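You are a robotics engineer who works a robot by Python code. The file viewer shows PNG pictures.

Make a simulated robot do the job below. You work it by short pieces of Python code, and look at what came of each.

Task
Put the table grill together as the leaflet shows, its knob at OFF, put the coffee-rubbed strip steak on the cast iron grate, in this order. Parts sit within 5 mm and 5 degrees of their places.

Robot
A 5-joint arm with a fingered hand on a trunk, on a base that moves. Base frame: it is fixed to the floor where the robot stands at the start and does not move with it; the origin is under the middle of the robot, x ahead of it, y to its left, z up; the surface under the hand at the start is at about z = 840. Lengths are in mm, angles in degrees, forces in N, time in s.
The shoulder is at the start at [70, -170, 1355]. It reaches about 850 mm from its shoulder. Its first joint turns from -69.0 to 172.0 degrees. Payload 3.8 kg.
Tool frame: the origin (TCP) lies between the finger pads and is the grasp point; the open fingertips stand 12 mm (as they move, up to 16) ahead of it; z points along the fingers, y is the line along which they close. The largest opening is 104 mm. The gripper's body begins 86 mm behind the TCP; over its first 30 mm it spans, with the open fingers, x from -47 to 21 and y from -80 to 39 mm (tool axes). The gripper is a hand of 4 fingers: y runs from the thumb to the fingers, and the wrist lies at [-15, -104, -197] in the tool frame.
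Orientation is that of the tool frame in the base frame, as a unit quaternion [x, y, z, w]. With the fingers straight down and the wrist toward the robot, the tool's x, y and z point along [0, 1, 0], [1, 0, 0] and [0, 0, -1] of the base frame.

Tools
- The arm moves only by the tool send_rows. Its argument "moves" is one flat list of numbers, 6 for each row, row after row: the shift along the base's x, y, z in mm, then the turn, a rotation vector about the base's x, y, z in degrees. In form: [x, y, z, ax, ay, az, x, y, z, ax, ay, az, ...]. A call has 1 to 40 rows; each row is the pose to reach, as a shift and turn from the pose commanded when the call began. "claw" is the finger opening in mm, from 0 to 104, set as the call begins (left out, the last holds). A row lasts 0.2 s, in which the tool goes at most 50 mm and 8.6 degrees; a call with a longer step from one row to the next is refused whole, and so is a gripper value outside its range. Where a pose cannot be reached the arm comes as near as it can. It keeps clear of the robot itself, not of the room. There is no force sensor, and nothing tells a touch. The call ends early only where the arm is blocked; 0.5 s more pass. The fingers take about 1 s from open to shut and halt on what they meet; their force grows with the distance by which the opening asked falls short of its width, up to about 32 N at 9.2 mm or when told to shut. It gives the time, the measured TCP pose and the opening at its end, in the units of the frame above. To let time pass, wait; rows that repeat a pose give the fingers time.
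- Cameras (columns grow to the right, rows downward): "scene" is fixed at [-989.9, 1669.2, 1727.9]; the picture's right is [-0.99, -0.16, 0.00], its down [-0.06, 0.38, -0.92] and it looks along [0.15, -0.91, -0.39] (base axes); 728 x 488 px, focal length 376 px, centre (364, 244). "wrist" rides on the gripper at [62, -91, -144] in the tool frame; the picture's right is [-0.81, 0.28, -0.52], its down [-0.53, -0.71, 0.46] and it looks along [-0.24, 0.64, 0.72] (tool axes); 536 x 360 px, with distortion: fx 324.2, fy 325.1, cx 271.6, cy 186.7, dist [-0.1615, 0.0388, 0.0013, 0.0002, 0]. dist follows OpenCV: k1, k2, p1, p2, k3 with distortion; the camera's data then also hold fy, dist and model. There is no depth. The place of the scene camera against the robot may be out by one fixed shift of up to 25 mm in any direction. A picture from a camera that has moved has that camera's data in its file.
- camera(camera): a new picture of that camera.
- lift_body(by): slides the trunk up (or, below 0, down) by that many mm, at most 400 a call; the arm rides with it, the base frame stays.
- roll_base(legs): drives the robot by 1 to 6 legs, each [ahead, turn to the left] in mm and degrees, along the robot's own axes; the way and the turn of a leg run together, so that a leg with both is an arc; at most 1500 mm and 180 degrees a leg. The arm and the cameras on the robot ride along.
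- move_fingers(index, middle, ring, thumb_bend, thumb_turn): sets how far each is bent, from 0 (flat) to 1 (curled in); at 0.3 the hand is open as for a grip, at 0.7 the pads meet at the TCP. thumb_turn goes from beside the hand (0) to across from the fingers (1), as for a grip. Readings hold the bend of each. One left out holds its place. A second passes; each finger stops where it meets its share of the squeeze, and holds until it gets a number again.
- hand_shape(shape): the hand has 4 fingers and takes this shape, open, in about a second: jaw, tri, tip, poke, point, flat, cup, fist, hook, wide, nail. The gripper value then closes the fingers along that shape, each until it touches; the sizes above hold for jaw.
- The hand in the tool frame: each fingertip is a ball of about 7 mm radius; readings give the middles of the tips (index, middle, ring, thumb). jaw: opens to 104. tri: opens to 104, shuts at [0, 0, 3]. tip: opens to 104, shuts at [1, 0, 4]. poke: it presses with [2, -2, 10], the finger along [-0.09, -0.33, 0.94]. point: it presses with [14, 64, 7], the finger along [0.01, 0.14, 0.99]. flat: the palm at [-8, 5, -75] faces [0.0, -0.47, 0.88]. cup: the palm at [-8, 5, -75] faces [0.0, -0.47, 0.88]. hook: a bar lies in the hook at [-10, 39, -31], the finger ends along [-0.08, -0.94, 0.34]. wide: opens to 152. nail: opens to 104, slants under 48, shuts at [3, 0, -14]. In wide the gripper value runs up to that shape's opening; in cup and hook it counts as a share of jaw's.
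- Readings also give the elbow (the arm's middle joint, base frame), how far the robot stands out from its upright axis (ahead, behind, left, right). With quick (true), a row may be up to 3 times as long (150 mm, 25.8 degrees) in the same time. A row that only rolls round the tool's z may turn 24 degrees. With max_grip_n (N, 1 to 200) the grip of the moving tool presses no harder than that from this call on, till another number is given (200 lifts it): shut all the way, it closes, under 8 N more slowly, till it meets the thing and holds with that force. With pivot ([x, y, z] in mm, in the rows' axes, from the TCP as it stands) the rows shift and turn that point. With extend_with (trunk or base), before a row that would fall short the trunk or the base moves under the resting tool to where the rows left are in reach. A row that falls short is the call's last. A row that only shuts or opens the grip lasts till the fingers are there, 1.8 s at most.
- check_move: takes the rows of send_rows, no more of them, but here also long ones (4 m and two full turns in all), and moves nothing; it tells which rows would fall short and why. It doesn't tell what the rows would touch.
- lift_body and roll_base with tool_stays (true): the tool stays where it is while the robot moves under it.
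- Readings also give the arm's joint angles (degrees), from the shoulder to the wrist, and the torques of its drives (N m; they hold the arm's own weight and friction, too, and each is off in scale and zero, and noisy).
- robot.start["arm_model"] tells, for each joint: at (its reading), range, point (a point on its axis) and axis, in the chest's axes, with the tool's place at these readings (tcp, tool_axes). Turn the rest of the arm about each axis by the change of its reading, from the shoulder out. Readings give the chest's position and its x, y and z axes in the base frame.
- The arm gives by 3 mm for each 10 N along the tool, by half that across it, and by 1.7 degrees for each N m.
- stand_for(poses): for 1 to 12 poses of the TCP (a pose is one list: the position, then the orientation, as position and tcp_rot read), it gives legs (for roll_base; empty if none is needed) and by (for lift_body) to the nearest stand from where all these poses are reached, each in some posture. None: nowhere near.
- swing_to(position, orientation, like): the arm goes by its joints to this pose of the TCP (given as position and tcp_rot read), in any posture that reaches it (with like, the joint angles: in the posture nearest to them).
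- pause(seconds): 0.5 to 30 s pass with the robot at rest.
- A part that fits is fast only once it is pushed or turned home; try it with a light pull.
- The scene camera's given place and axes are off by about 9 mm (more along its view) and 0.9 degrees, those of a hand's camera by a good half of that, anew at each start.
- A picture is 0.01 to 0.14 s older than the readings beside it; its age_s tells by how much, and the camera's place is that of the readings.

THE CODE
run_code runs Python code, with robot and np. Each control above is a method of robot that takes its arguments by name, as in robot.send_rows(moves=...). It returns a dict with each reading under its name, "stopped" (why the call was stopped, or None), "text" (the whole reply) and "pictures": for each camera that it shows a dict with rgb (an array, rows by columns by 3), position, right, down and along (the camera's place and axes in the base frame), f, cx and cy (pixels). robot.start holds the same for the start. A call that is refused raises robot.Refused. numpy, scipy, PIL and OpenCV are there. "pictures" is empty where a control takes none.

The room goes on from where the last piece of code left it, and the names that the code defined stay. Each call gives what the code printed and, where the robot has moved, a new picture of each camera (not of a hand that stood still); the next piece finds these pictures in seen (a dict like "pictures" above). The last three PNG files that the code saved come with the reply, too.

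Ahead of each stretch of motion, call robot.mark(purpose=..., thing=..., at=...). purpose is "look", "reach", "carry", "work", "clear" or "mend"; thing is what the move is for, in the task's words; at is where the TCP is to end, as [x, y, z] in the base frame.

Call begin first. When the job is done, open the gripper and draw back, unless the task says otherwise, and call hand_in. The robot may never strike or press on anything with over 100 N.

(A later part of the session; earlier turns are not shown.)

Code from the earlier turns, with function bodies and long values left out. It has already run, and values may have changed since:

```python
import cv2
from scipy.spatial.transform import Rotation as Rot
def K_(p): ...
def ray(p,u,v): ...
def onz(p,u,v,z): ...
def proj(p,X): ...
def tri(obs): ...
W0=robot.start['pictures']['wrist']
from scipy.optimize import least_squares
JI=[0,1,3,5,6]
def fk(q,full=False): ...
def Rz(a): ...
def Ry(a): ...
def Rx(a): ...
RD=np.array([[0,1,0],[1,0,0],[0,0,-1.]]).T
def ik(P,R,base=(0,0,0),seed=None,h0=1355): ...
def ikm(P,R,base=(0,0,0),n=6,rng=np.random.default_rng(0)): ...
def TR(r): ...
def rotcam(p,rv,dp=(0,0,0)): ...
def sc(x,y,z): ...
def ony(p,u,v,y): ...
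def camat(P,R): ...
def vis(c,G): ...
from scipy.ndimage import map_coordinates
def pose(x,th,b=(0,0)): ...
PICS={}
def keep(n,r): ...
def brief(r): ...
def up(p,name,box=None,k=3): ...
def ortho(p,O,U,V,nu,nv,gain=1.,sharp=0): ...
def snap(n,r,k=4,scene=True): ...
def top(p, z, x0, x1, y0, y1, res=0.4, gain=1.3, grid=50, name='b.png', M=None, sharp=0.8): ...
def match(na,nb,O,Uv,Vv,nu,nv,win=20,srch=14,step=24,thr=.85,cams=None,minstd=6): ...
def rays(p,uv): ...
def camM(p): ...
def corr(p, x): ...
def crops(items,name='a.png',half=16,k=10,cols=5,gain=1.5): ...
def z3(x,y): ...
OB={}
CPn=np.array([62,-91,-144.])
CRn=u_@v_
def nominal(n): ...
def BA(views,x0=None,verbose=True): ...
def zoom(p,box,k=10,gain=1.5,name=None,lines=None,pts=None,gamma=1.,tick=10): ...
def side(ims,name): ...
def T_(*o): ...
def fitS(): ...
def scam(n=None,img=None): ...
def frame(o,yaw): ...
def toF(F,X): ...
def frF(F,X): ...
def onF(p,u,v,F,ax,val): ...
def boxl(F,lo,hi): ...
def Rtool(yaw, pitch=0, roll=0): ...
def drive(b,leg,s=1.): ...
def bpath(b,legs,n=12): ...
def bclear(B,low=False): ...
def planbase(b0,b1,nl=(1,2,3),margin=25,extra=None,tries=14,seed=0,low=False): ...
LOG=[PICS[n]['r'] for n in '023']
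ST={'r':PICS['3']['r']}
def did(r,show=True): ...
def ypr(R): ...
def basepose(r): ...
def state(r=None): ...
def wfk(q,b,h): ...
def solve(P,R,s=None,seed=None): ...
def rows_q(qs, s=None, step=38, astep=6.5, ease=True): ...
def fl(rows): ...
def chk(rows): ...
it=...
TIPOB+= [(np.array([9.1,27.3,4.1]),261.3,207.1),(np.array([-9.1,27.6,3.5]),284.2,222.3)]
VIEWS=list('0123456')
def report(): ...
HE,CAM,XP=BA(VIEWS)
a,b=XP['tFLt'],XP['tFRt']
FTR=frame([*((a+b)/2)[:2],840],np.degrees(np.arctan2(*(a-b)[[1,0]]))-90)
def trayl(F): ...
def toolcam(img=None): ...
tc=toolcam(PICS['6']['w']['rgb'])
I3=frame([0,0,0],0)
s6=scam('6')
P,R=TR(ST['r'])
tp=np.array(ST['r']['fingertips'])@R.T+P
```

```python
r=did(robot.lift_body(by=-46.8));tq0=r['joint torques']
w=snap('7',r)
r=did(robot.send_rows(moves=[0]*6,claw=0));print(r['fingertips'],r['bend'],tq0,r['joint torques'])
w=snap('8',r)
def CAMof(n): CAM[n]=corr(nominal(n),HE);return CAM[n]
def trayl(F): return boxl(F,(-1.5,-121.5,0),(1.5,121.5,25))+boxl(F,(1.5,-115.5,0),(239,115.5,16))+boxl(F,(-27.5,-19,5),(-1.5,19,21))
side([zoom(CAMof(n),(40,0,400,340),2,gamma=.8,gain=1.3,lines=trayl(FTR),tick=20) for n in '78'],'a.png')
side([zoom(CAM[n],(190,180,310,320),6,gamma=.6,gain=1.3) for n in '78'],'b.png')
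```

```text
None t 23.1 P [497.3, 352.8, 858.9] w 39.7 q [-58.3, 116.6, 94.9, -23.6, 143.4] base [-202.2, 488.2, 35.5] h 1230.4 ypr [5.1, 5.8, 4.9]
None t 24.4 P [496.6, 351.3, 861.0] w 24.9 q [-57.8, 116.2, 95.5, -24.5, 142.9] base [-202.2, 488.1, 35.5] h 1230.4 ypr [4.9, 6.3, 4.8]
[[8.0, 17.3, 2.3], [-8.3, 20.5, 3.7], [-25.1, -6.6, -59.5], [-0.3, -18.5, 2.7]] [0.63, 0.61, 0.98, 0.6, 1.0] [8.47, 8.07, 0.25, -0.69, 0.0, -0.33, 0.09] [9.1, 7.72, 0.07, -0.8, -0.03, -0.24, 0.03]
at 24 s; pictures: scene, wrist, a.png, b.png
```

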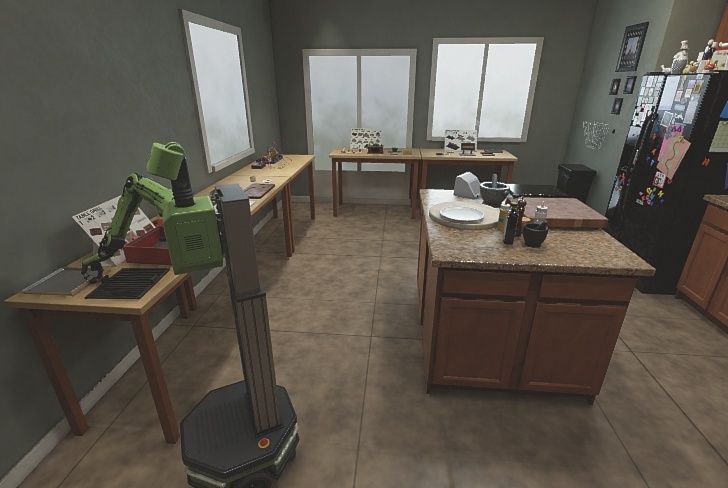

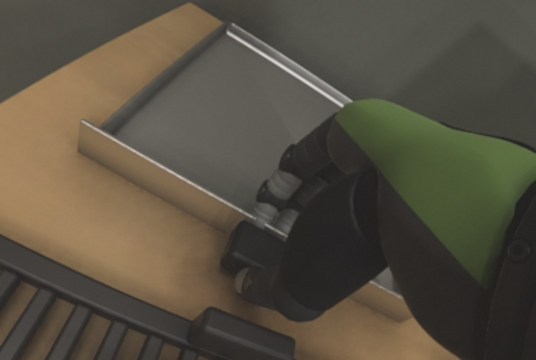

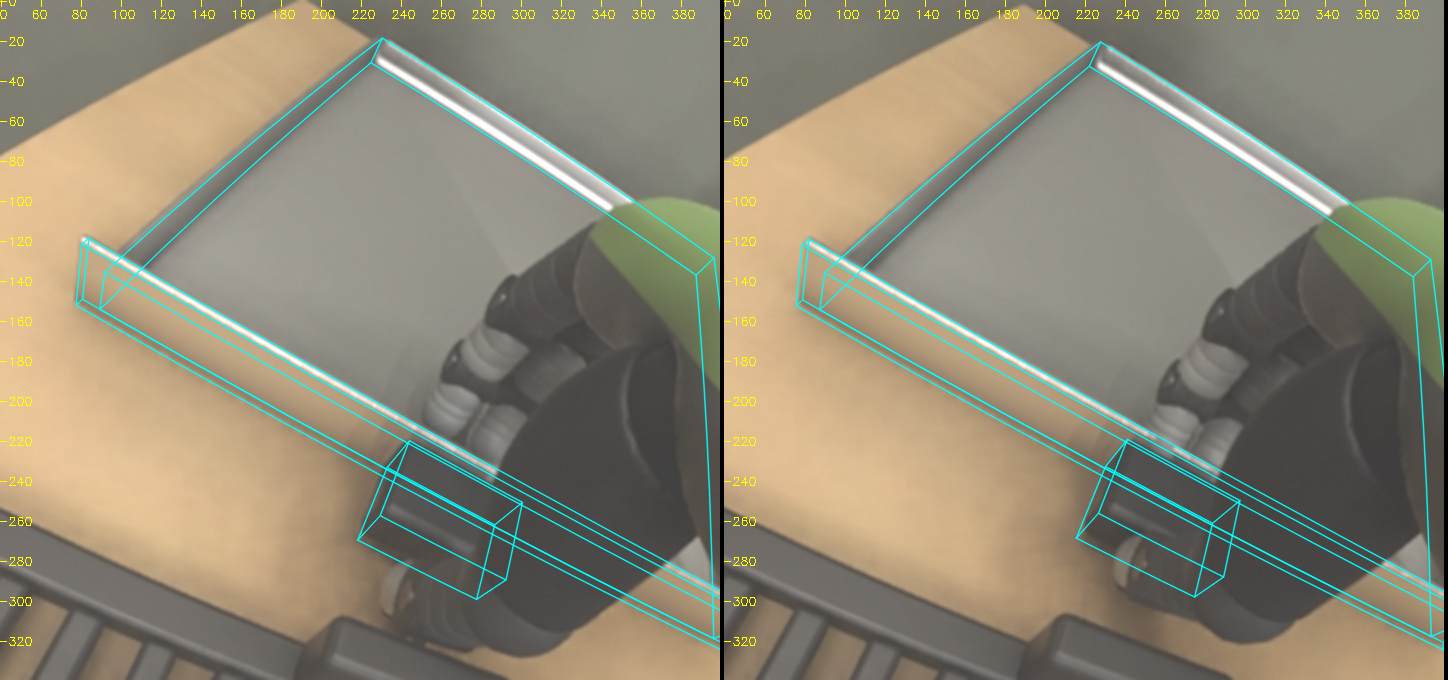

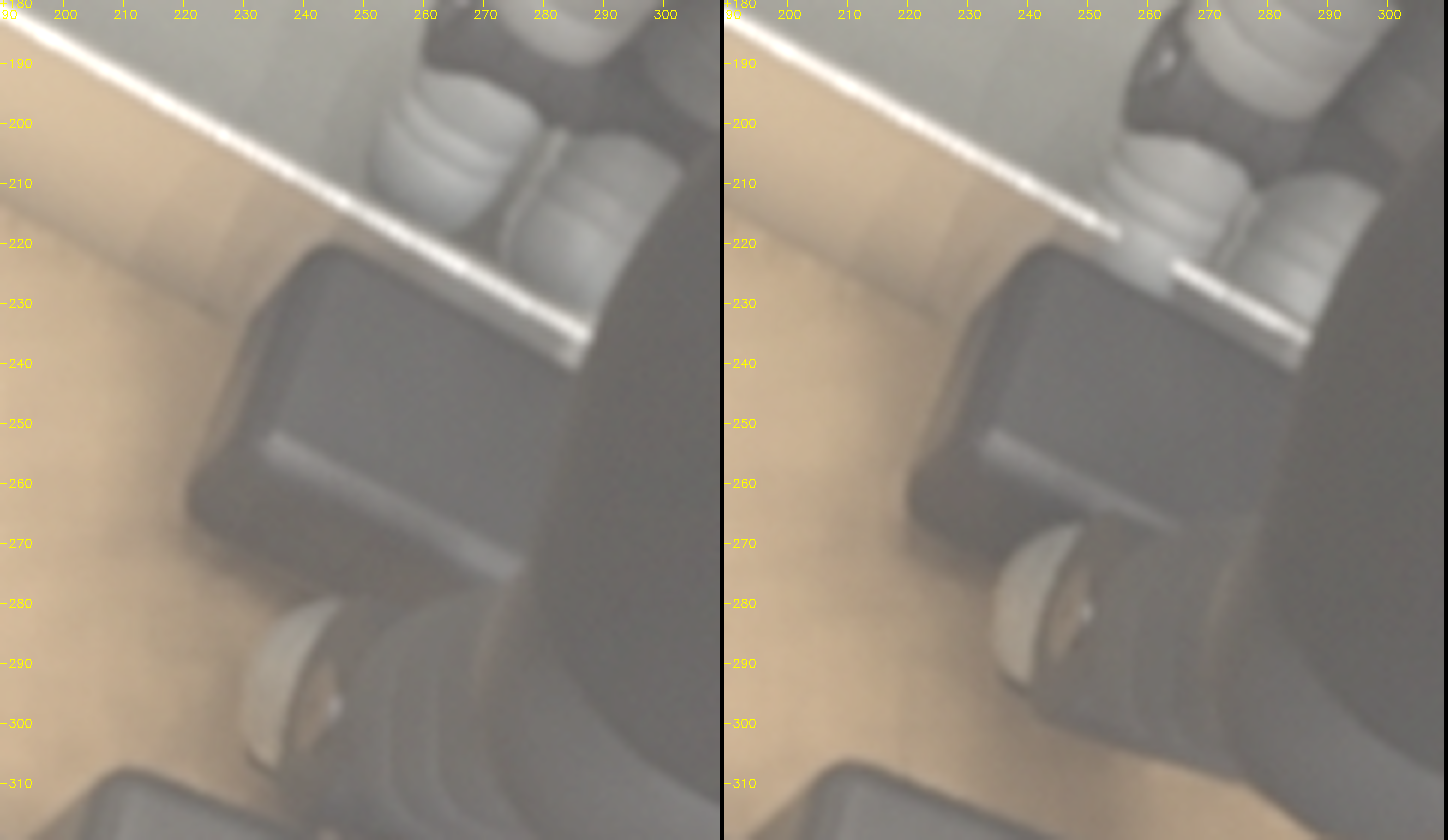

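```python
robot.mark(purpose='carry',thing='drip tray',at=[110,-13,873])
r=did(robot.lift_body(by=25));print(r['fingertips'],r['bend'],r['joint torques'])
w=snap('9',r)
F2=(FTR[0]+[0,0,25],FTR[1])
zoom(CAMof('9'),(40,0,400,340),3,gamma=.8,gain=1.3,lines=trayl(F2),tick=20,name='a.png')
zoom(scam('9'),(10,235,140,305),11,gamma=.7,gain=1.3,lines=trayl(F2),name='b.png');
```

```text
None t 25.4 P [496.7, 352.3, 883.5] w 22.8 q [-58.2, 116.5, 95.3, -24.1, 143.2] base [-202.2, 488.2, 35.5] h 1253.8 ypr [5.0, 6.1, 4.8]
[[7.7, 19.3, 3.2], [-7.9, 20.2, 4.5], [-25.5, -5.0, -65.9], [0.6, -17.1, 1.9]] [0.61, 0.59, 1.0, 0.6, 1.0] [9.45, 8.76, 0.22, -1.96, -0.01, -0.55, 0.07]
at 25 s; pictures: scene, wrist, a.png, b.png
```

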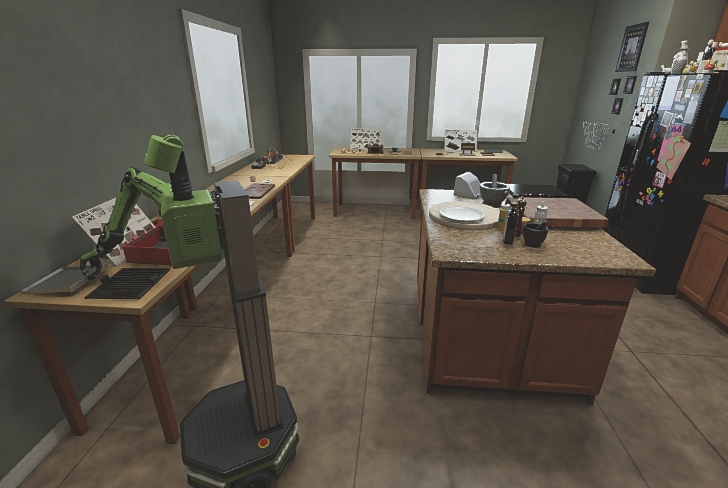

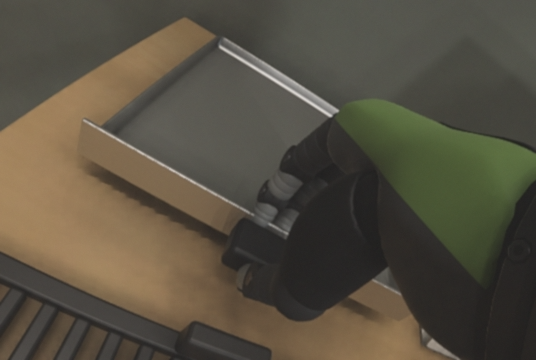

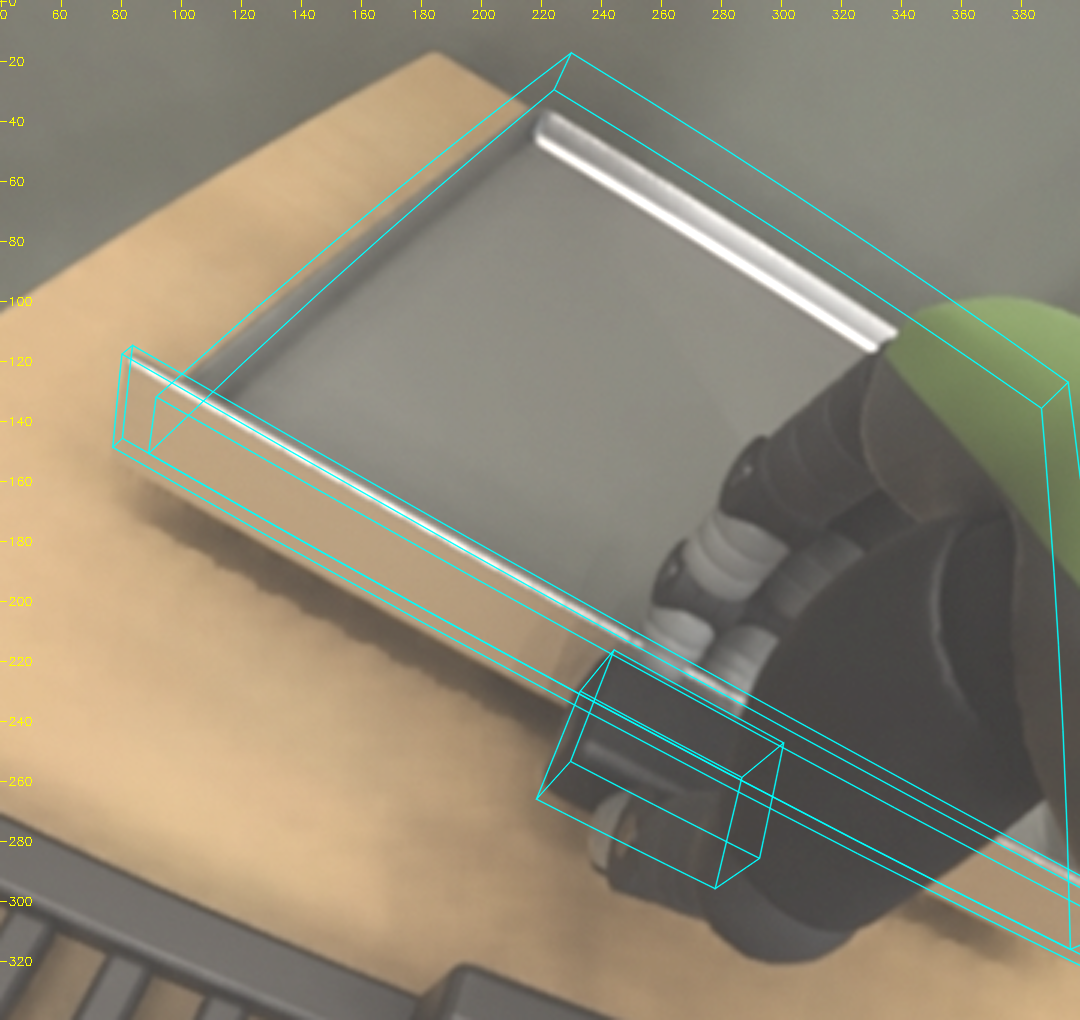

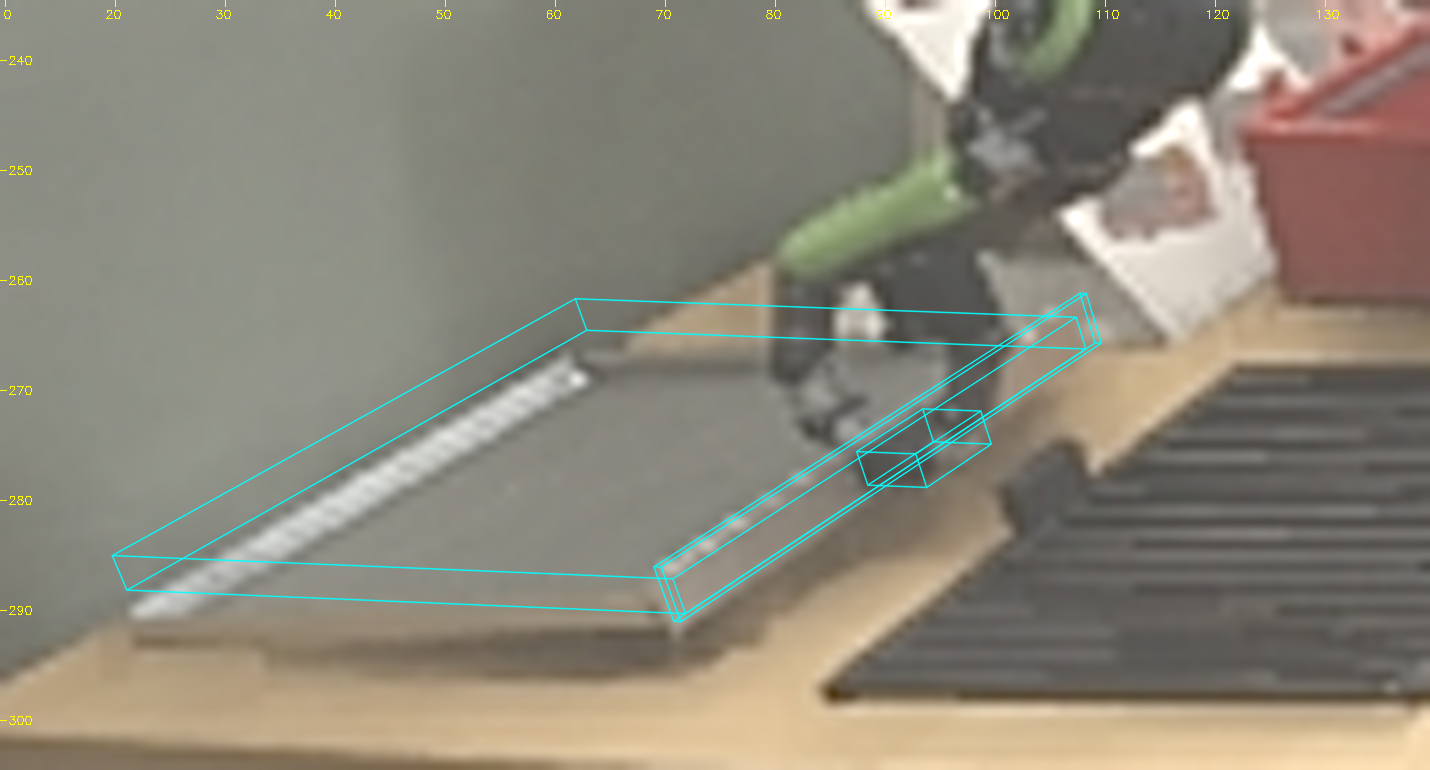

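```python
def jac(s):
    J=np.zeros((6,5));p0,m0=wfk(s['q'],s['b'],s['h'])
    for j in range(5):
        q=s['q'].copy();q[j]+=.01;p,m=wfk(q,s['b'],s['h'])
        J[:3,j]=(p-p0)/1000/np.radians(.01);J[3:,j]=Rot.from_matrix(m@m0.T).as_rotvec()/np.radians(.01)
    return J
J=jac(state())
print('per N up',J[2].round(3).tolist(),'per Nm nose-up',(-(FTR[1][:,1])@J[3:]).round(3).tolist(),'per N forward',(FTR[1][:,0]@J[:3]).round(3).tolist())
for r in LOG[-7:]: print(r['time_s'],np.array(r['joint torques'])[JI].tolist())
c=robot.camera(camera='wrist');print(c.keys())
for i in range(3):
    r=robot.pause(seconds=.5);print(r['time_s'],np.array(r['joint torques'])[JI].tolist(),r['fingertips'],r['width'],r['position'])
w=snap('10',r)
side([zoom(CAMof(n),(190,180,310,320),6,gamma=.6,gain=1.3) for n in ('8','10')],'b.png')
```

```text
per N up [0.419, 0.181, -0.152, -0.082, 0.013] per Nm nose-up [0.863, 0.266, -0.769, -0.769, -0.064] per N forward [0.32, 0.17, -0.376, -0.156, 0.011]
16.0 [10.36, 5.3, 0.82, -0.4, 0.0]
16.9 [9.91, 5.67, 1.17, -0.42, 0.04]
19.2 [8.94, 7.99, -1.66, -0.46, -0.01]
21.9 [9.52, 7.61, -1.39, -0.59, -0.02]
23.1 [8.47, 8.07, -0.69, -0.33, 0.09]
24.4 [9.1, 7.72, -0.8, -0.24, 0.03]
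25.4 [9.45, 8.76, -1.96, -0.55, 0.07]
dict_keys(['stopped', 'text', 'taken', 'pictures'])
26.0 [10.09, 7.79, -1.53, -0.53, 0.05] [[7.7, 19.3, 3.2], [-7.9, 20.2, 4.5], [-25.5, -5.0, -65.9], [0.6, -17.1, 1.9]] 22.8 [497.0, 352.0, 883.6]
26.5 [10.24, 7.72, -1.15, -0.56, 0.02] [[7.7, 19.3, 3.2], [-7.9, 20.2, 4.5], [-26.0, -3.8, -65.7], [-0.5, -17.5, 1.4]] 22.7 [497.0, 352.0, 883.8]
27.0 [9.7, 8.02, -1.37, -0.45, 0.08] [[7.7, 19.3, 3.2], [-7.9, 20.2, 4.5], [-26.0, -3.8, -65.7], [-0.5, -17.5, 1.4]] 22.8 [497.0, 352.0, 883.9]
at 27 s; pictures: scene, wrist, b.png
```

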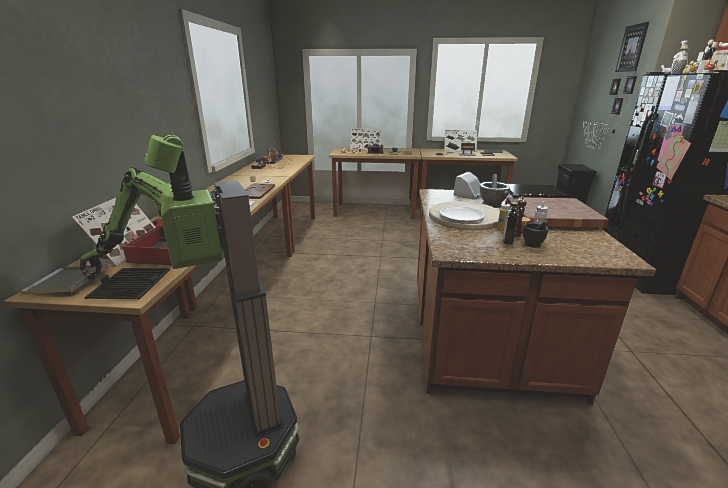

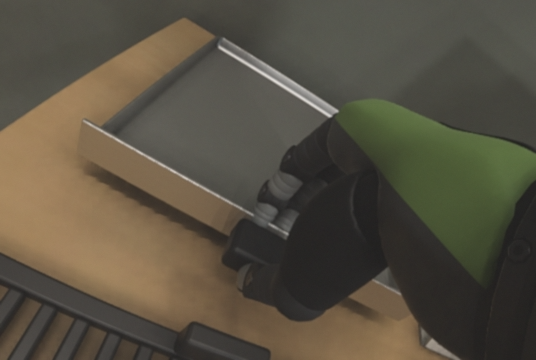

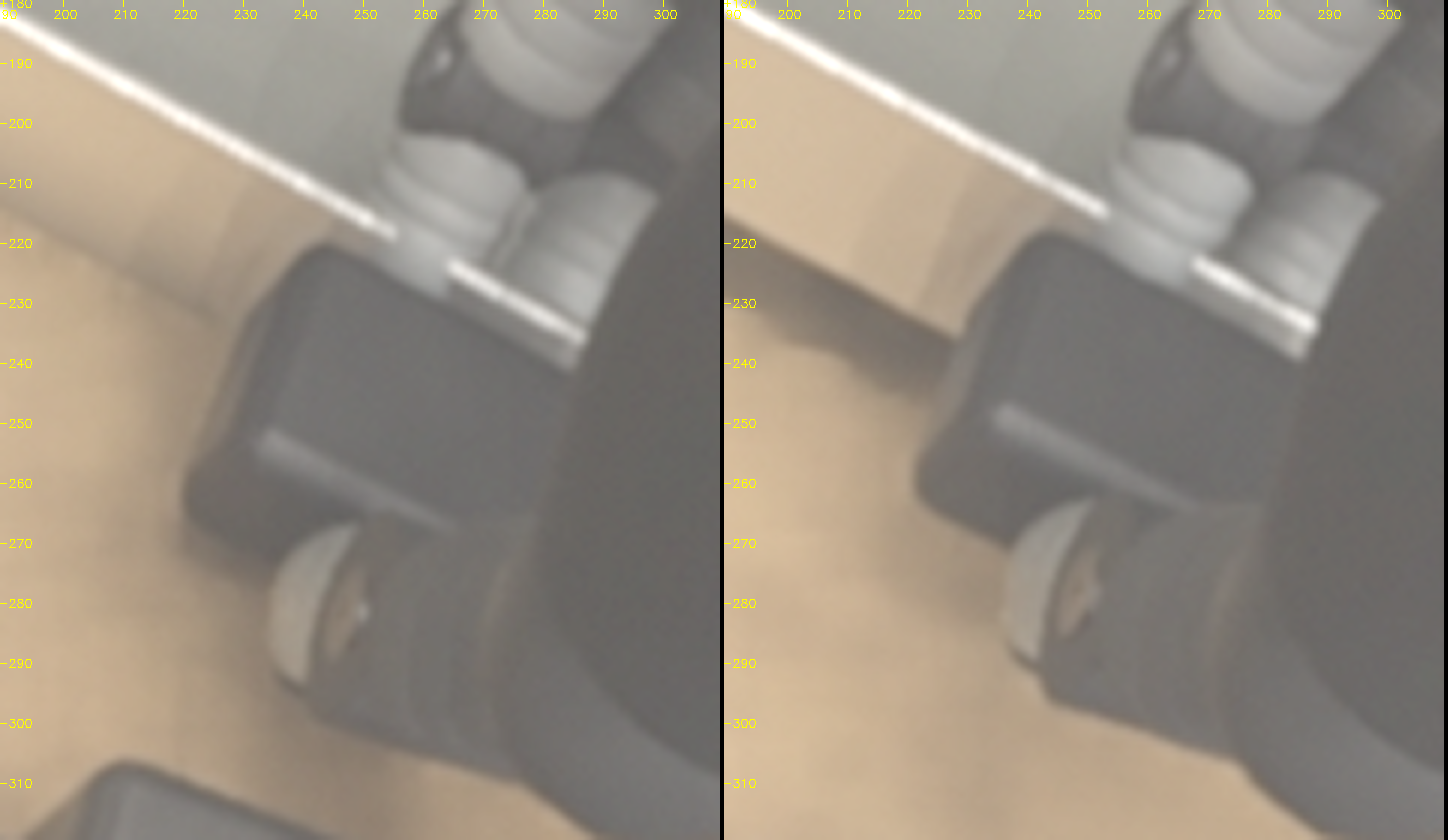

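```python
ST['r']=r;s=state()
for pit in (6,10,14,18,22,26):
    x,e=solve(s['P'],Rtool(5,pit,4.8));print(pit,x,round(e,1))
TRP={'FLt':(0,121.5,25),'FRt':(0,-121.5,25),'BLt':(238.2,114.1,16.2),'FLb':(-1.5,121.5,0)}
def edgefit(c,F0,segs,prior=(5,5,5,3,3,3),srch=4):
    pass
zoom(CAM['10'],(60,10,420,340),4,gamma=.8,gain=1.3,tick=20,name='a.png');
```

```text
6 [ -58.2  116.5   95.2  -24.   143.3 1254. ] 0.0
10 [ -53.3  112.    99.   -28.7  137.3 1237.7] 0.0
14 [ -47.8  106.5  102.4  -32.9  130.1 1221.3] 0.0
18 [ -41.4   99.5  105.3  -36.5  121.1 1206.6] 0.0
22 [ -33.3   89.2  107.2  -39.3  108.3 1198.9] 0.0
26 [ -21.5   70.4  104.6  -39.2   86.2 1223. ] 5.2
at 27 s; pictures: a.png
```

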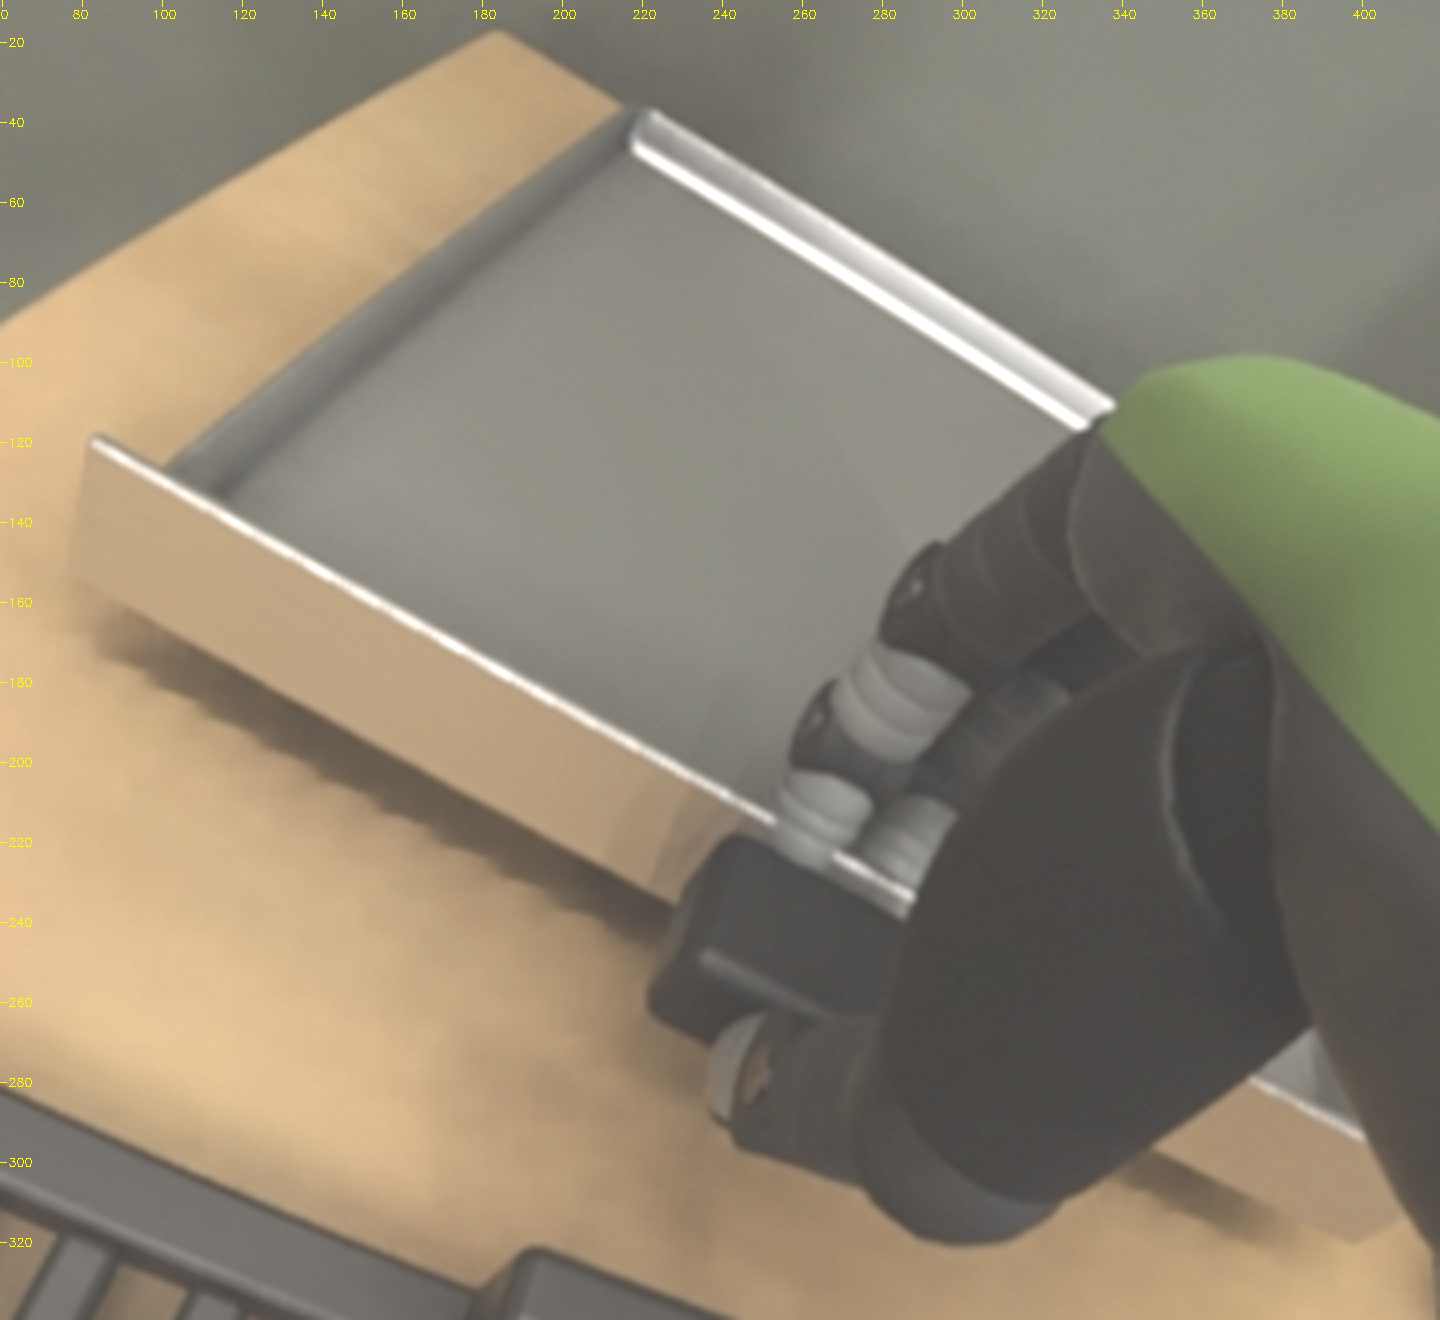

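```python
def arm_to(P,R,claw=None,via=(),show=True,**kw):
    s=state();x,e=solve(P,R,s);assert e<1,(x,e)
    rows,qq=rows_q(list(via)+[x[:5]],s,**{k:kw.pop(k) for k in('step','astep') if k in kw})
    a=dict(moves=fl(rows),**kw)
    if claw is not None:a['claw']=claw
    r=did(robot.send_rows(**a),show);return r,x[5]-s['h']
r,dh=arm_to(s['P'],Rtool(5,9,4.8),step=6,astep=1.2);print(dh,r['fingertips'],r['joint torques'])
w=snap('11',r)
zoom(CAMof('11'),(40,0,420,340),3,gamma=.8,gain=1.3,lines=trayl(FTR),tick=20,name='a.png')
zoom(scam('11'),(10,235,140,305),11,gamma=.7,gain=1.3,name='b.png');
```

```text
None t 28.2 P [496.4, 351.1, 894.1] w 22.8 q [-54.9, 113.4, 97.6, -26.8, 139.4] base [-202.2, 488.1, 35.5] h 1253.8 ypr [5.1, 8.4, 4.9]
-11.940885566265933 [[10.4, 19.5, 4.5], [-8.9, 21.4, 4.9], [-26.0, -3.8, -65.7], [-0.8, -15.8, 1.1]] [10.22, 8.65, 0.07, -1.85, -0.02, -0.91, 0.08]
at 28 s; pictures: scene, wrist, a.png, b.png
```

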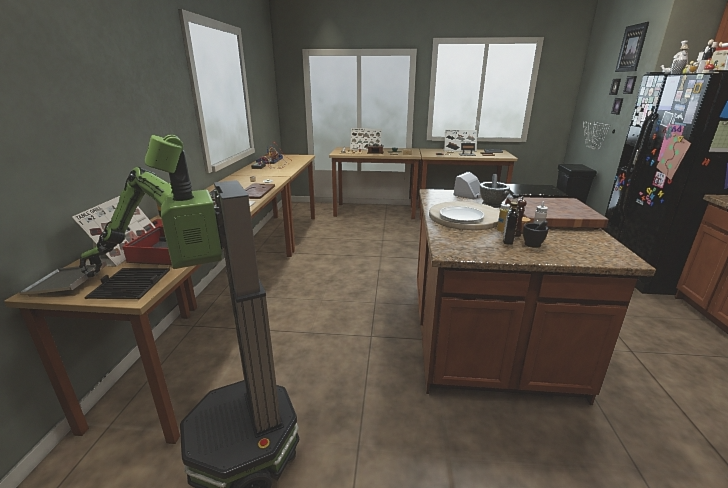

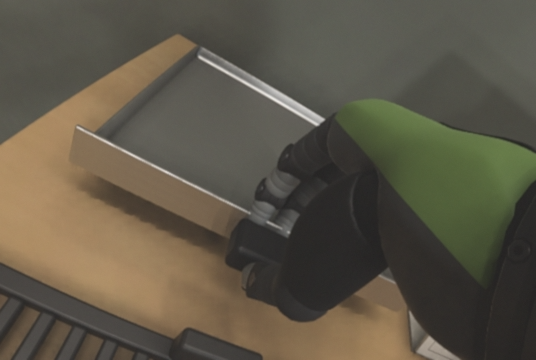

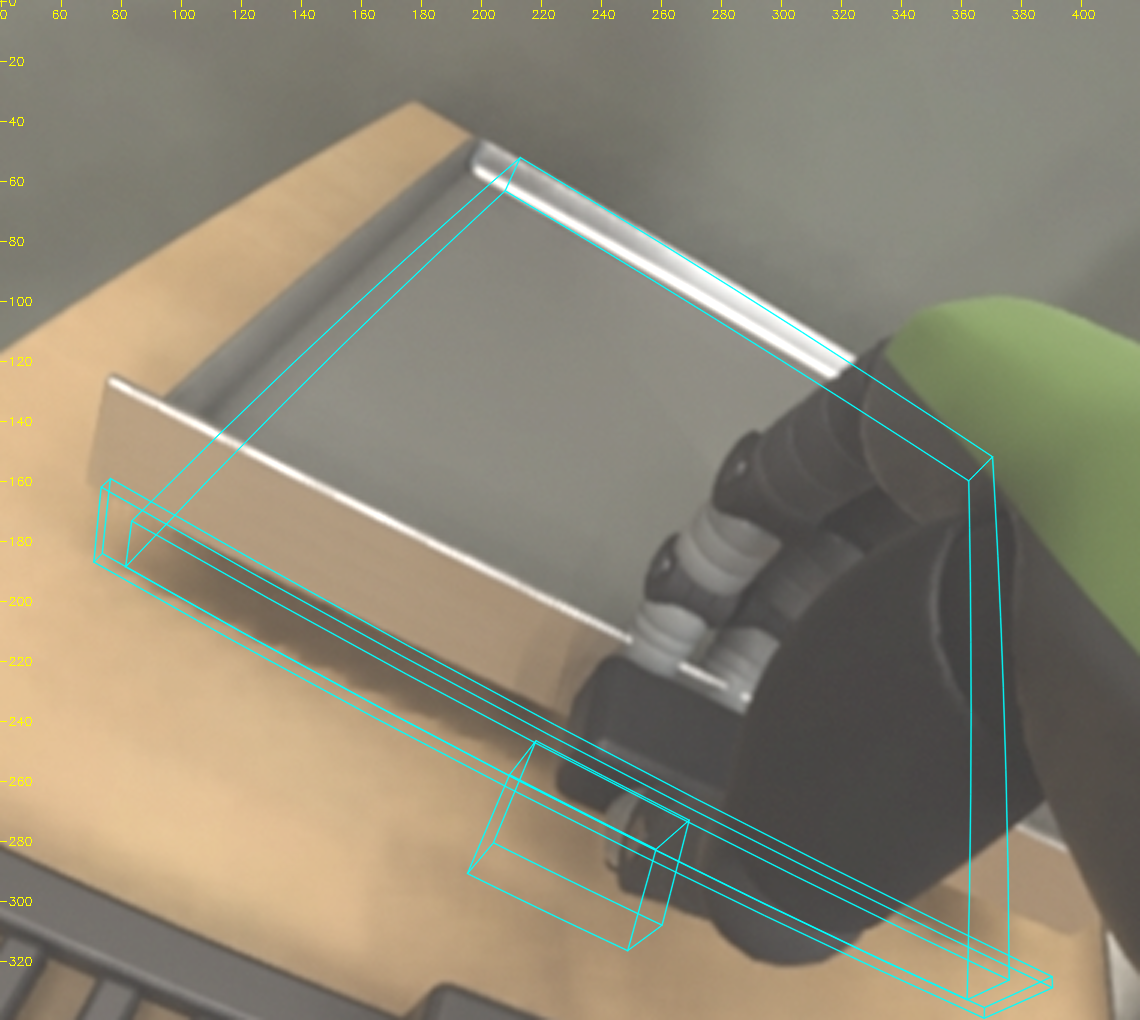

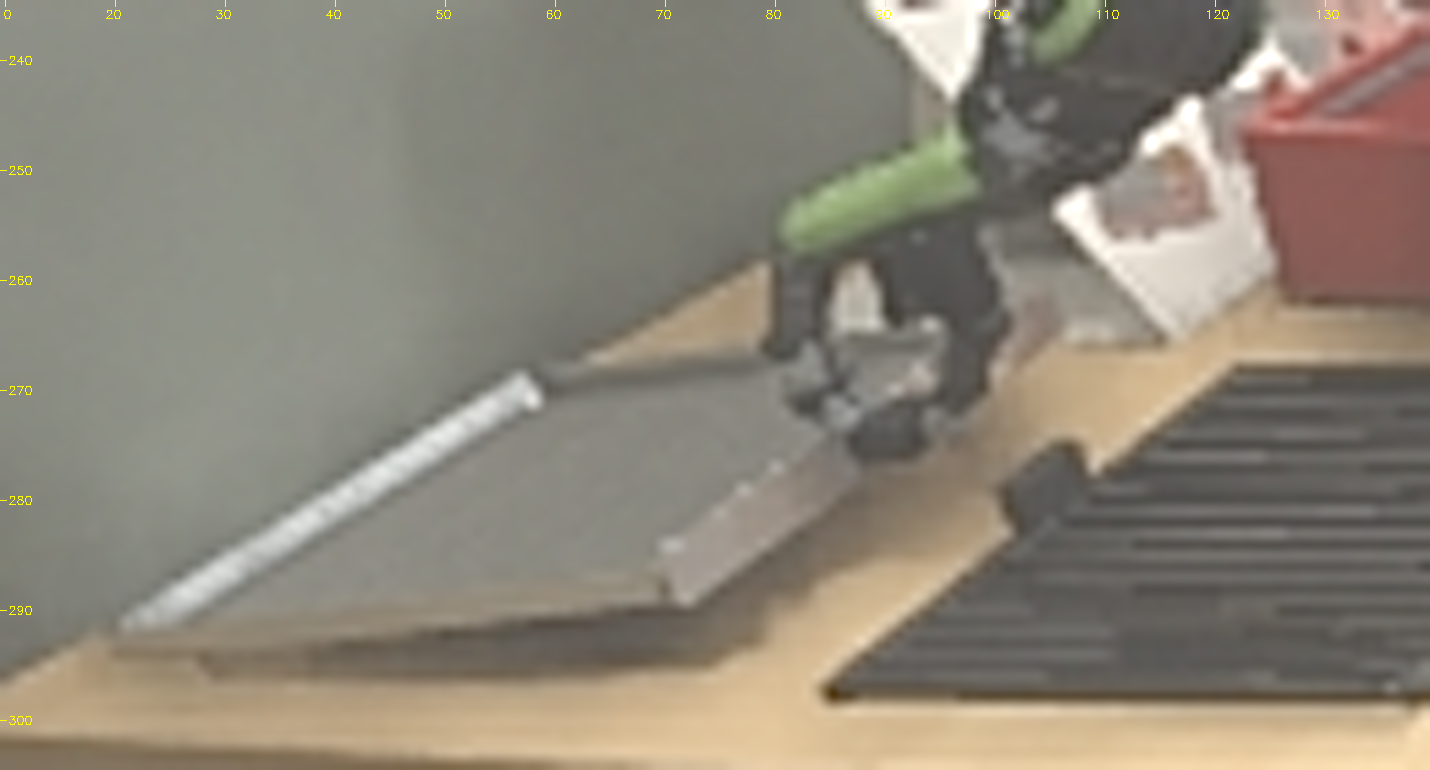

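```python
def fitpose(F0,pts=(),lns=(),prior=(30,30,30,20,20,20),verbose=True):
    # pts: (cam, model point, u, v, sigma); lns: (cam, A, B, u, v, sigma)
    def mk(x): return (F0[0]+x[:3],F0[1]@Rot.from_rotvec(np.radians(x[3:])).as_matrix())
    def f(x):
        F=mk(x);res=[]
        for c,X,u,v,s in pts: res+=list((proj(c,frF(F,X))[0]-[u,v])/s)
        for c,A,B,u,v,s in lns:
            o,d=ray(c,u,v);n=np.cross(frF(F,A)-o,frF(F,B)-o);res.append(n@d/np.linalg.norm(n)*c['f']/s)
        return np.r_[res,x/np.array(prior)]
    r=least_squares(f,np.zeros(6),loss='soft_l1',f_scale=2);F=mk(r.x)
    if verbose: print('pose',F[0],'ypr',ypr(F[1]@RD),'res',r.fun[:-6],'sd',np.sqrt(np.diag(np.linalg.inv(r.jac.T@r.jac))))
    return F
def ridge(c,A,B,n=6,w=5,sign=1,edge=False):
    # bright line (or edge) near the picture segment A-B, at n places
    g=cv2.cvtColor(c['rgb'],cv2.COLOR_RGB2GRAY).astype(float);A=np.array(A,float);B=np.array(B,float);t=(B-A)/np.linalg.norm(B-A);nn=np.array([-t[1],t[0]]);out=[]
    for s in np.linspace(0,1,n):
        p=A+(B-A)*s;k=np.arange(-w,w+.01,.1)
        pr=np.mean([map_coordinates(g,[p[1]+k*nn[1]+a*t[1],p[0]+k*nn[0]+a*t[0]],order=3,mode='nearest') for a in range(-3,4)],0)
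        if edge: pr=np.gradient(pr)
        out.append(p+nn*k[np.argmax(pr*sign)])
    return np.array(out)
# reference lines on the tray from view 7 (tray at rest)
c7=CAM['7']
a=ridge(c7,(90,124),(240,210));print([onF(c7,u,v,FTR,2,25) for u,v in a[[0,-1]]])
a=ridge(c7,(240,27),(340,90),w=3);print([onF(c7,u,v,FTR,2,16) for u,v in a[[0,-1]]])
a=ridge(c7,(240,38),(335,98),w=3);print([onF(c7,u,v,FTR,2,3) for u,v in a[[0,-1]]])
c=CAM['11'];sc_=scam('11')
pts=[(c,(0,121.5,25),76.3,126,.7),(c,(-1.5,121.5,0),68.5,160.5,1.5),(c,(-1.5,-121.5,0),396,311,1.5),(c,(238.2,114.1,16.2),198.5,46,1.5)]
lns=[(c,(0,121,25),(0,-121,25),u,v,.5) for u,v in list(ridge(c,(90,133),(240,208),3))+list(ridge(c,(382,277),(392,282),1,3))]
lns+=[(c,(237.5,100,16),(237.5,-100,16),u,v,.7) for u,v in ridge(c,(210,54),(315,114.5),3,2)]
lns+=[(c,(234,100,3),(234,-100,3),u,v,.7) for u,v in ridge(c,(210,63),(310,121),3,3)]
F11=fitpose(FTR,pts,lns)
print(frF(F11,[(239,115,0),(239,-115,0),(0,115,0),(0,-115,0)]))
zoom(sc_,(10,235,140,305),11,gamma=.7,gain=1.3,lines=trayl(F11),name='b.png');
```

```text
[array([  0.1, 116.6,  25. ]), array([ 0.3, 23.9, 25. ])]
[array([237.4, 101.4,  16. ]), array([236.4, -30.8,  16. ])]
[array([240.4,  96.5,   3. ]), array([241.1, -33.2,   3. ])]
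pose [512.2 351.8 870.6] ypr [9.3, -7.0, 0.2] res [-0.1  0.3 -0.2  0.6 -0.9  0.6  0.8 -0.5  0.3  0.1 -0.1  0.5  1.5  2.2  2.6 -2.2 -2.5 -2.5] sd [1.  1.  1.1 0.5 0.2 0.5]
[[727.7 503.7 841.9]
 [764.8 276.7 841. ]
 [493.6 465.2 871.1]
 [530.7 238.3 870.1]]
at 28 s; pictures: b.png
```

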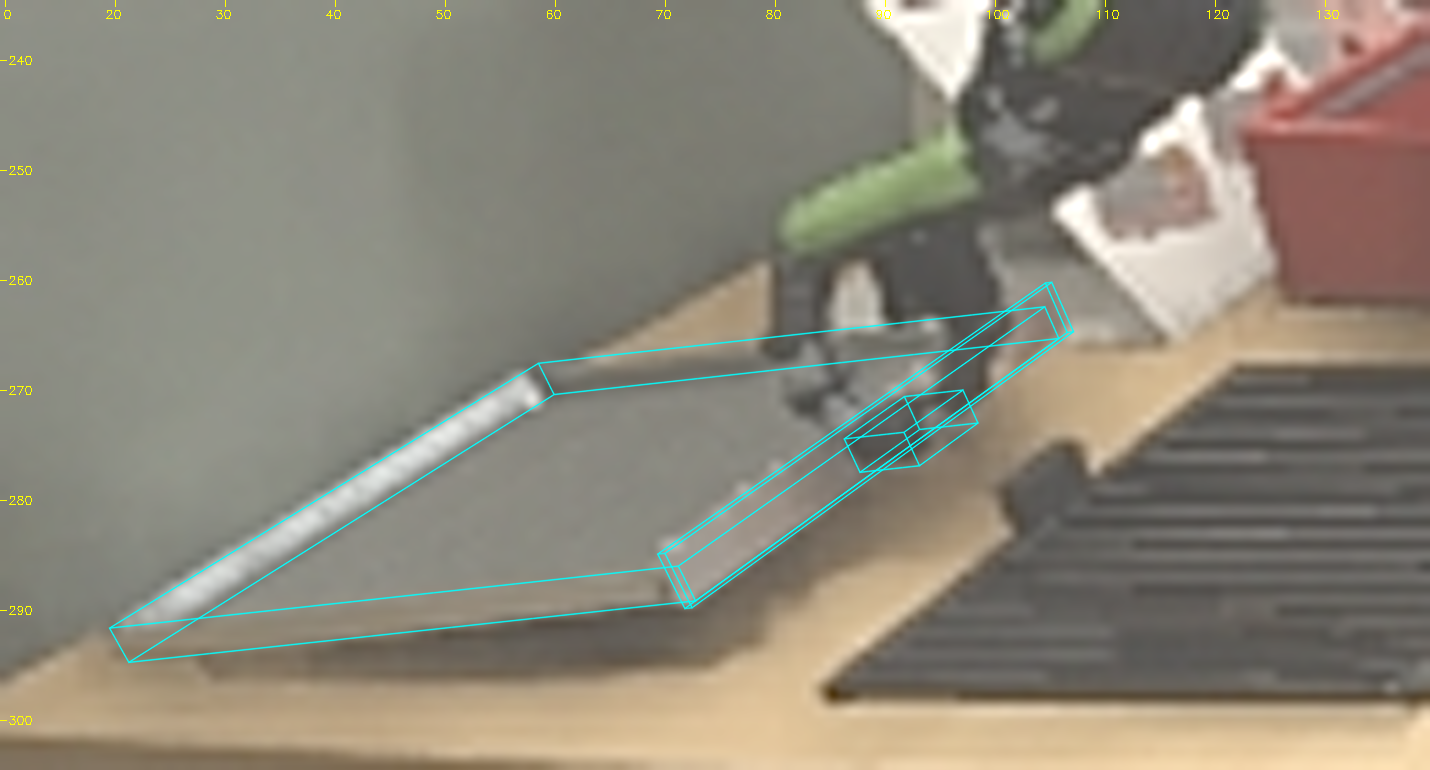

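```python
def tipsW(r):
    P,R=TR(r);return np.array(r['fingertips'])@R.T+P
print(toF(FTR,tipsW(PICS['8']['r']))[[0,1,3]]);print(toF(F11,tipsW(PICS['11']['r']))[[0,1,3]])
side([zoom(CAM[n],(210,180,310,310),6,gamma=.6,gain=1.3) for n in ('8','10','11')],'a.png')
side([zoom(scam(n),(72,250,112,285),14,gamma=.7,gain=1.3) for n in ('8','10','11')],'b.png')
```

```text
[[  4.6   8.8  21.3]
 [  8.   -7.3  18.9]
 [-30.9   0.6  16.3]]
[[  2.1  11.3  23.2]
 [  3.1  -8.1  21.6]
 [-33.3   2.4  16.1]]
at 28 s; pictures: a.png, b.png
```

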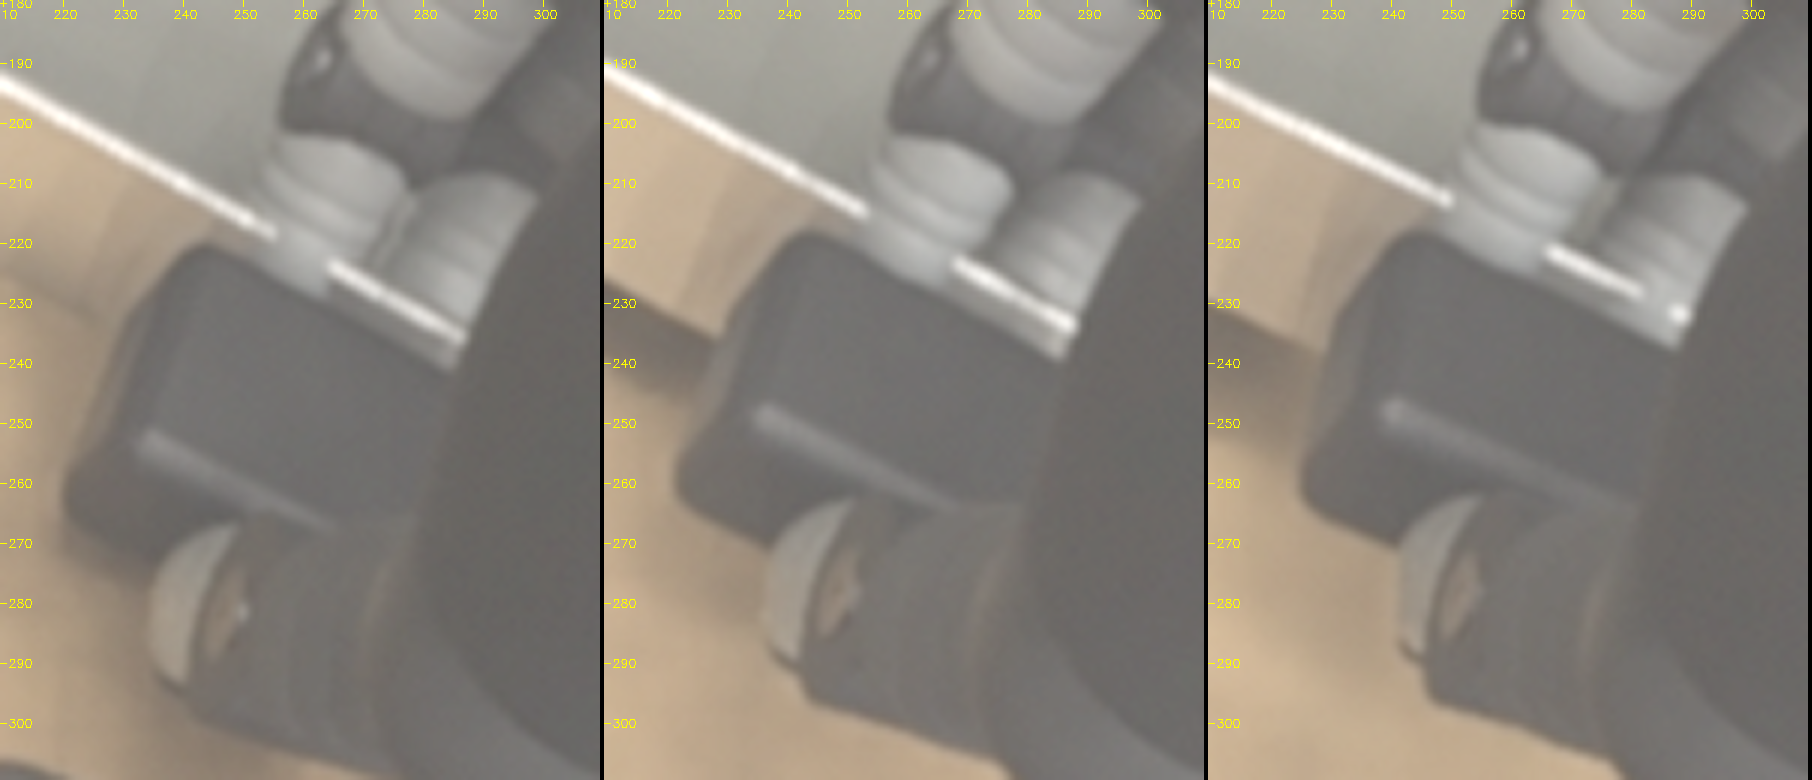

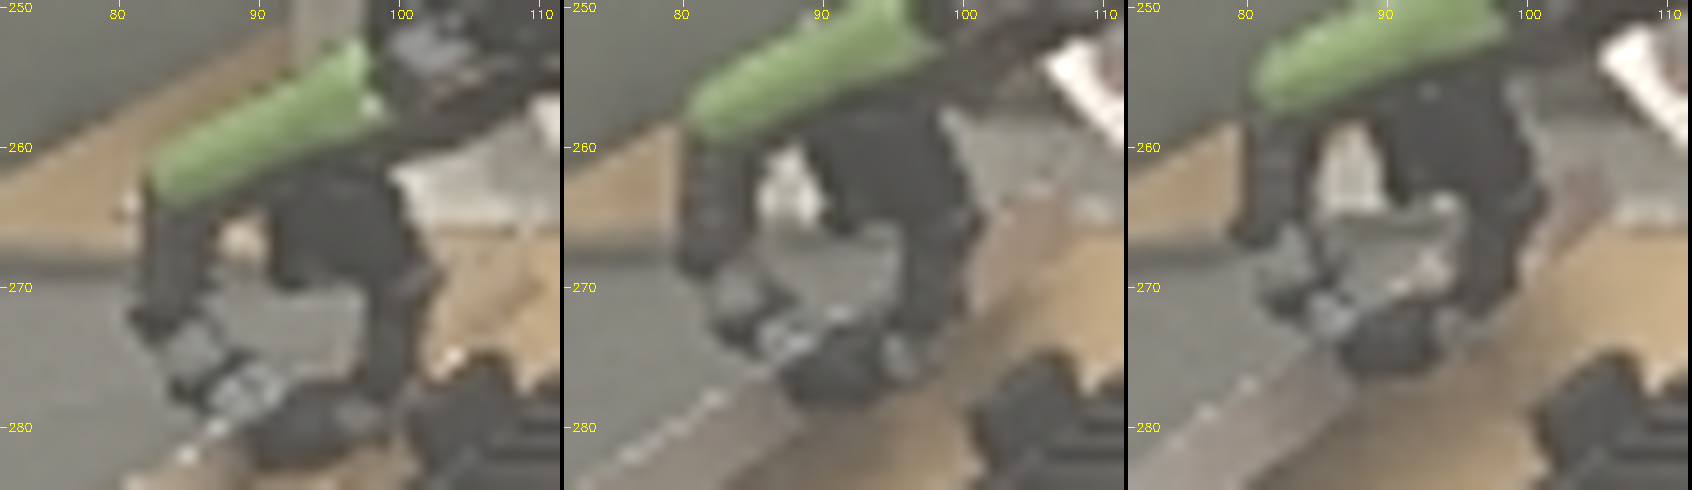

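```python
robot.mark(purpose='mend',thing='drip tray',at=[497,352,853])
s=state();r,dh=arm_to(s['P'],Rtool(5,6.3,4.8),step=8,astep=1.5)
r=did(robot.lift_body(by=float(860.0-r['position'][2])))
r=did(robot.send_rows(moves=[0]*6,claw=38));print(r['fingertips'])
w=snap('12',r);c=CAMof('12')
zoom(c,(40,0,420,340),3,gamma=.8,gain=1.3,lines=trayl(FTR),tick=20,name='a.png');
```

```text
None t 29.1 P [498.1, 351.6, 888.7] w 23.0 q [-57.0, 115.5, 96.2, -25.4, 142.2] base [-202.2, 488.1, 35.5] h 1253.9 ypr [4.6, 7.2, 4.9]
None t 30.1 P [497.5, 354.2, 862.9] w 22.8 q [-56.6, 115.3, 96.5, -25.9, 142.0] base [-202.2, 488.1, 35.5] h 1225.1 ypr [4.6, 7.7, 4.9]
None t 31.4 P [497.3, 353.4, 859.3] w 38.1 q [-57.3, 115.8, 95.7, -24.4, 142.4] base [-202.2, 488.2, 35.5] h 1226.0 ypr [5.2, 6.5, 4.8]
[[9.0, 26.7, 4.5], [-8.6, 26.1, 3.3], [-25.5, -5.9, -57.3], [1.4, -26.1, 3.5]]
at 31 s; pictures: scene, wrist, a.png
```

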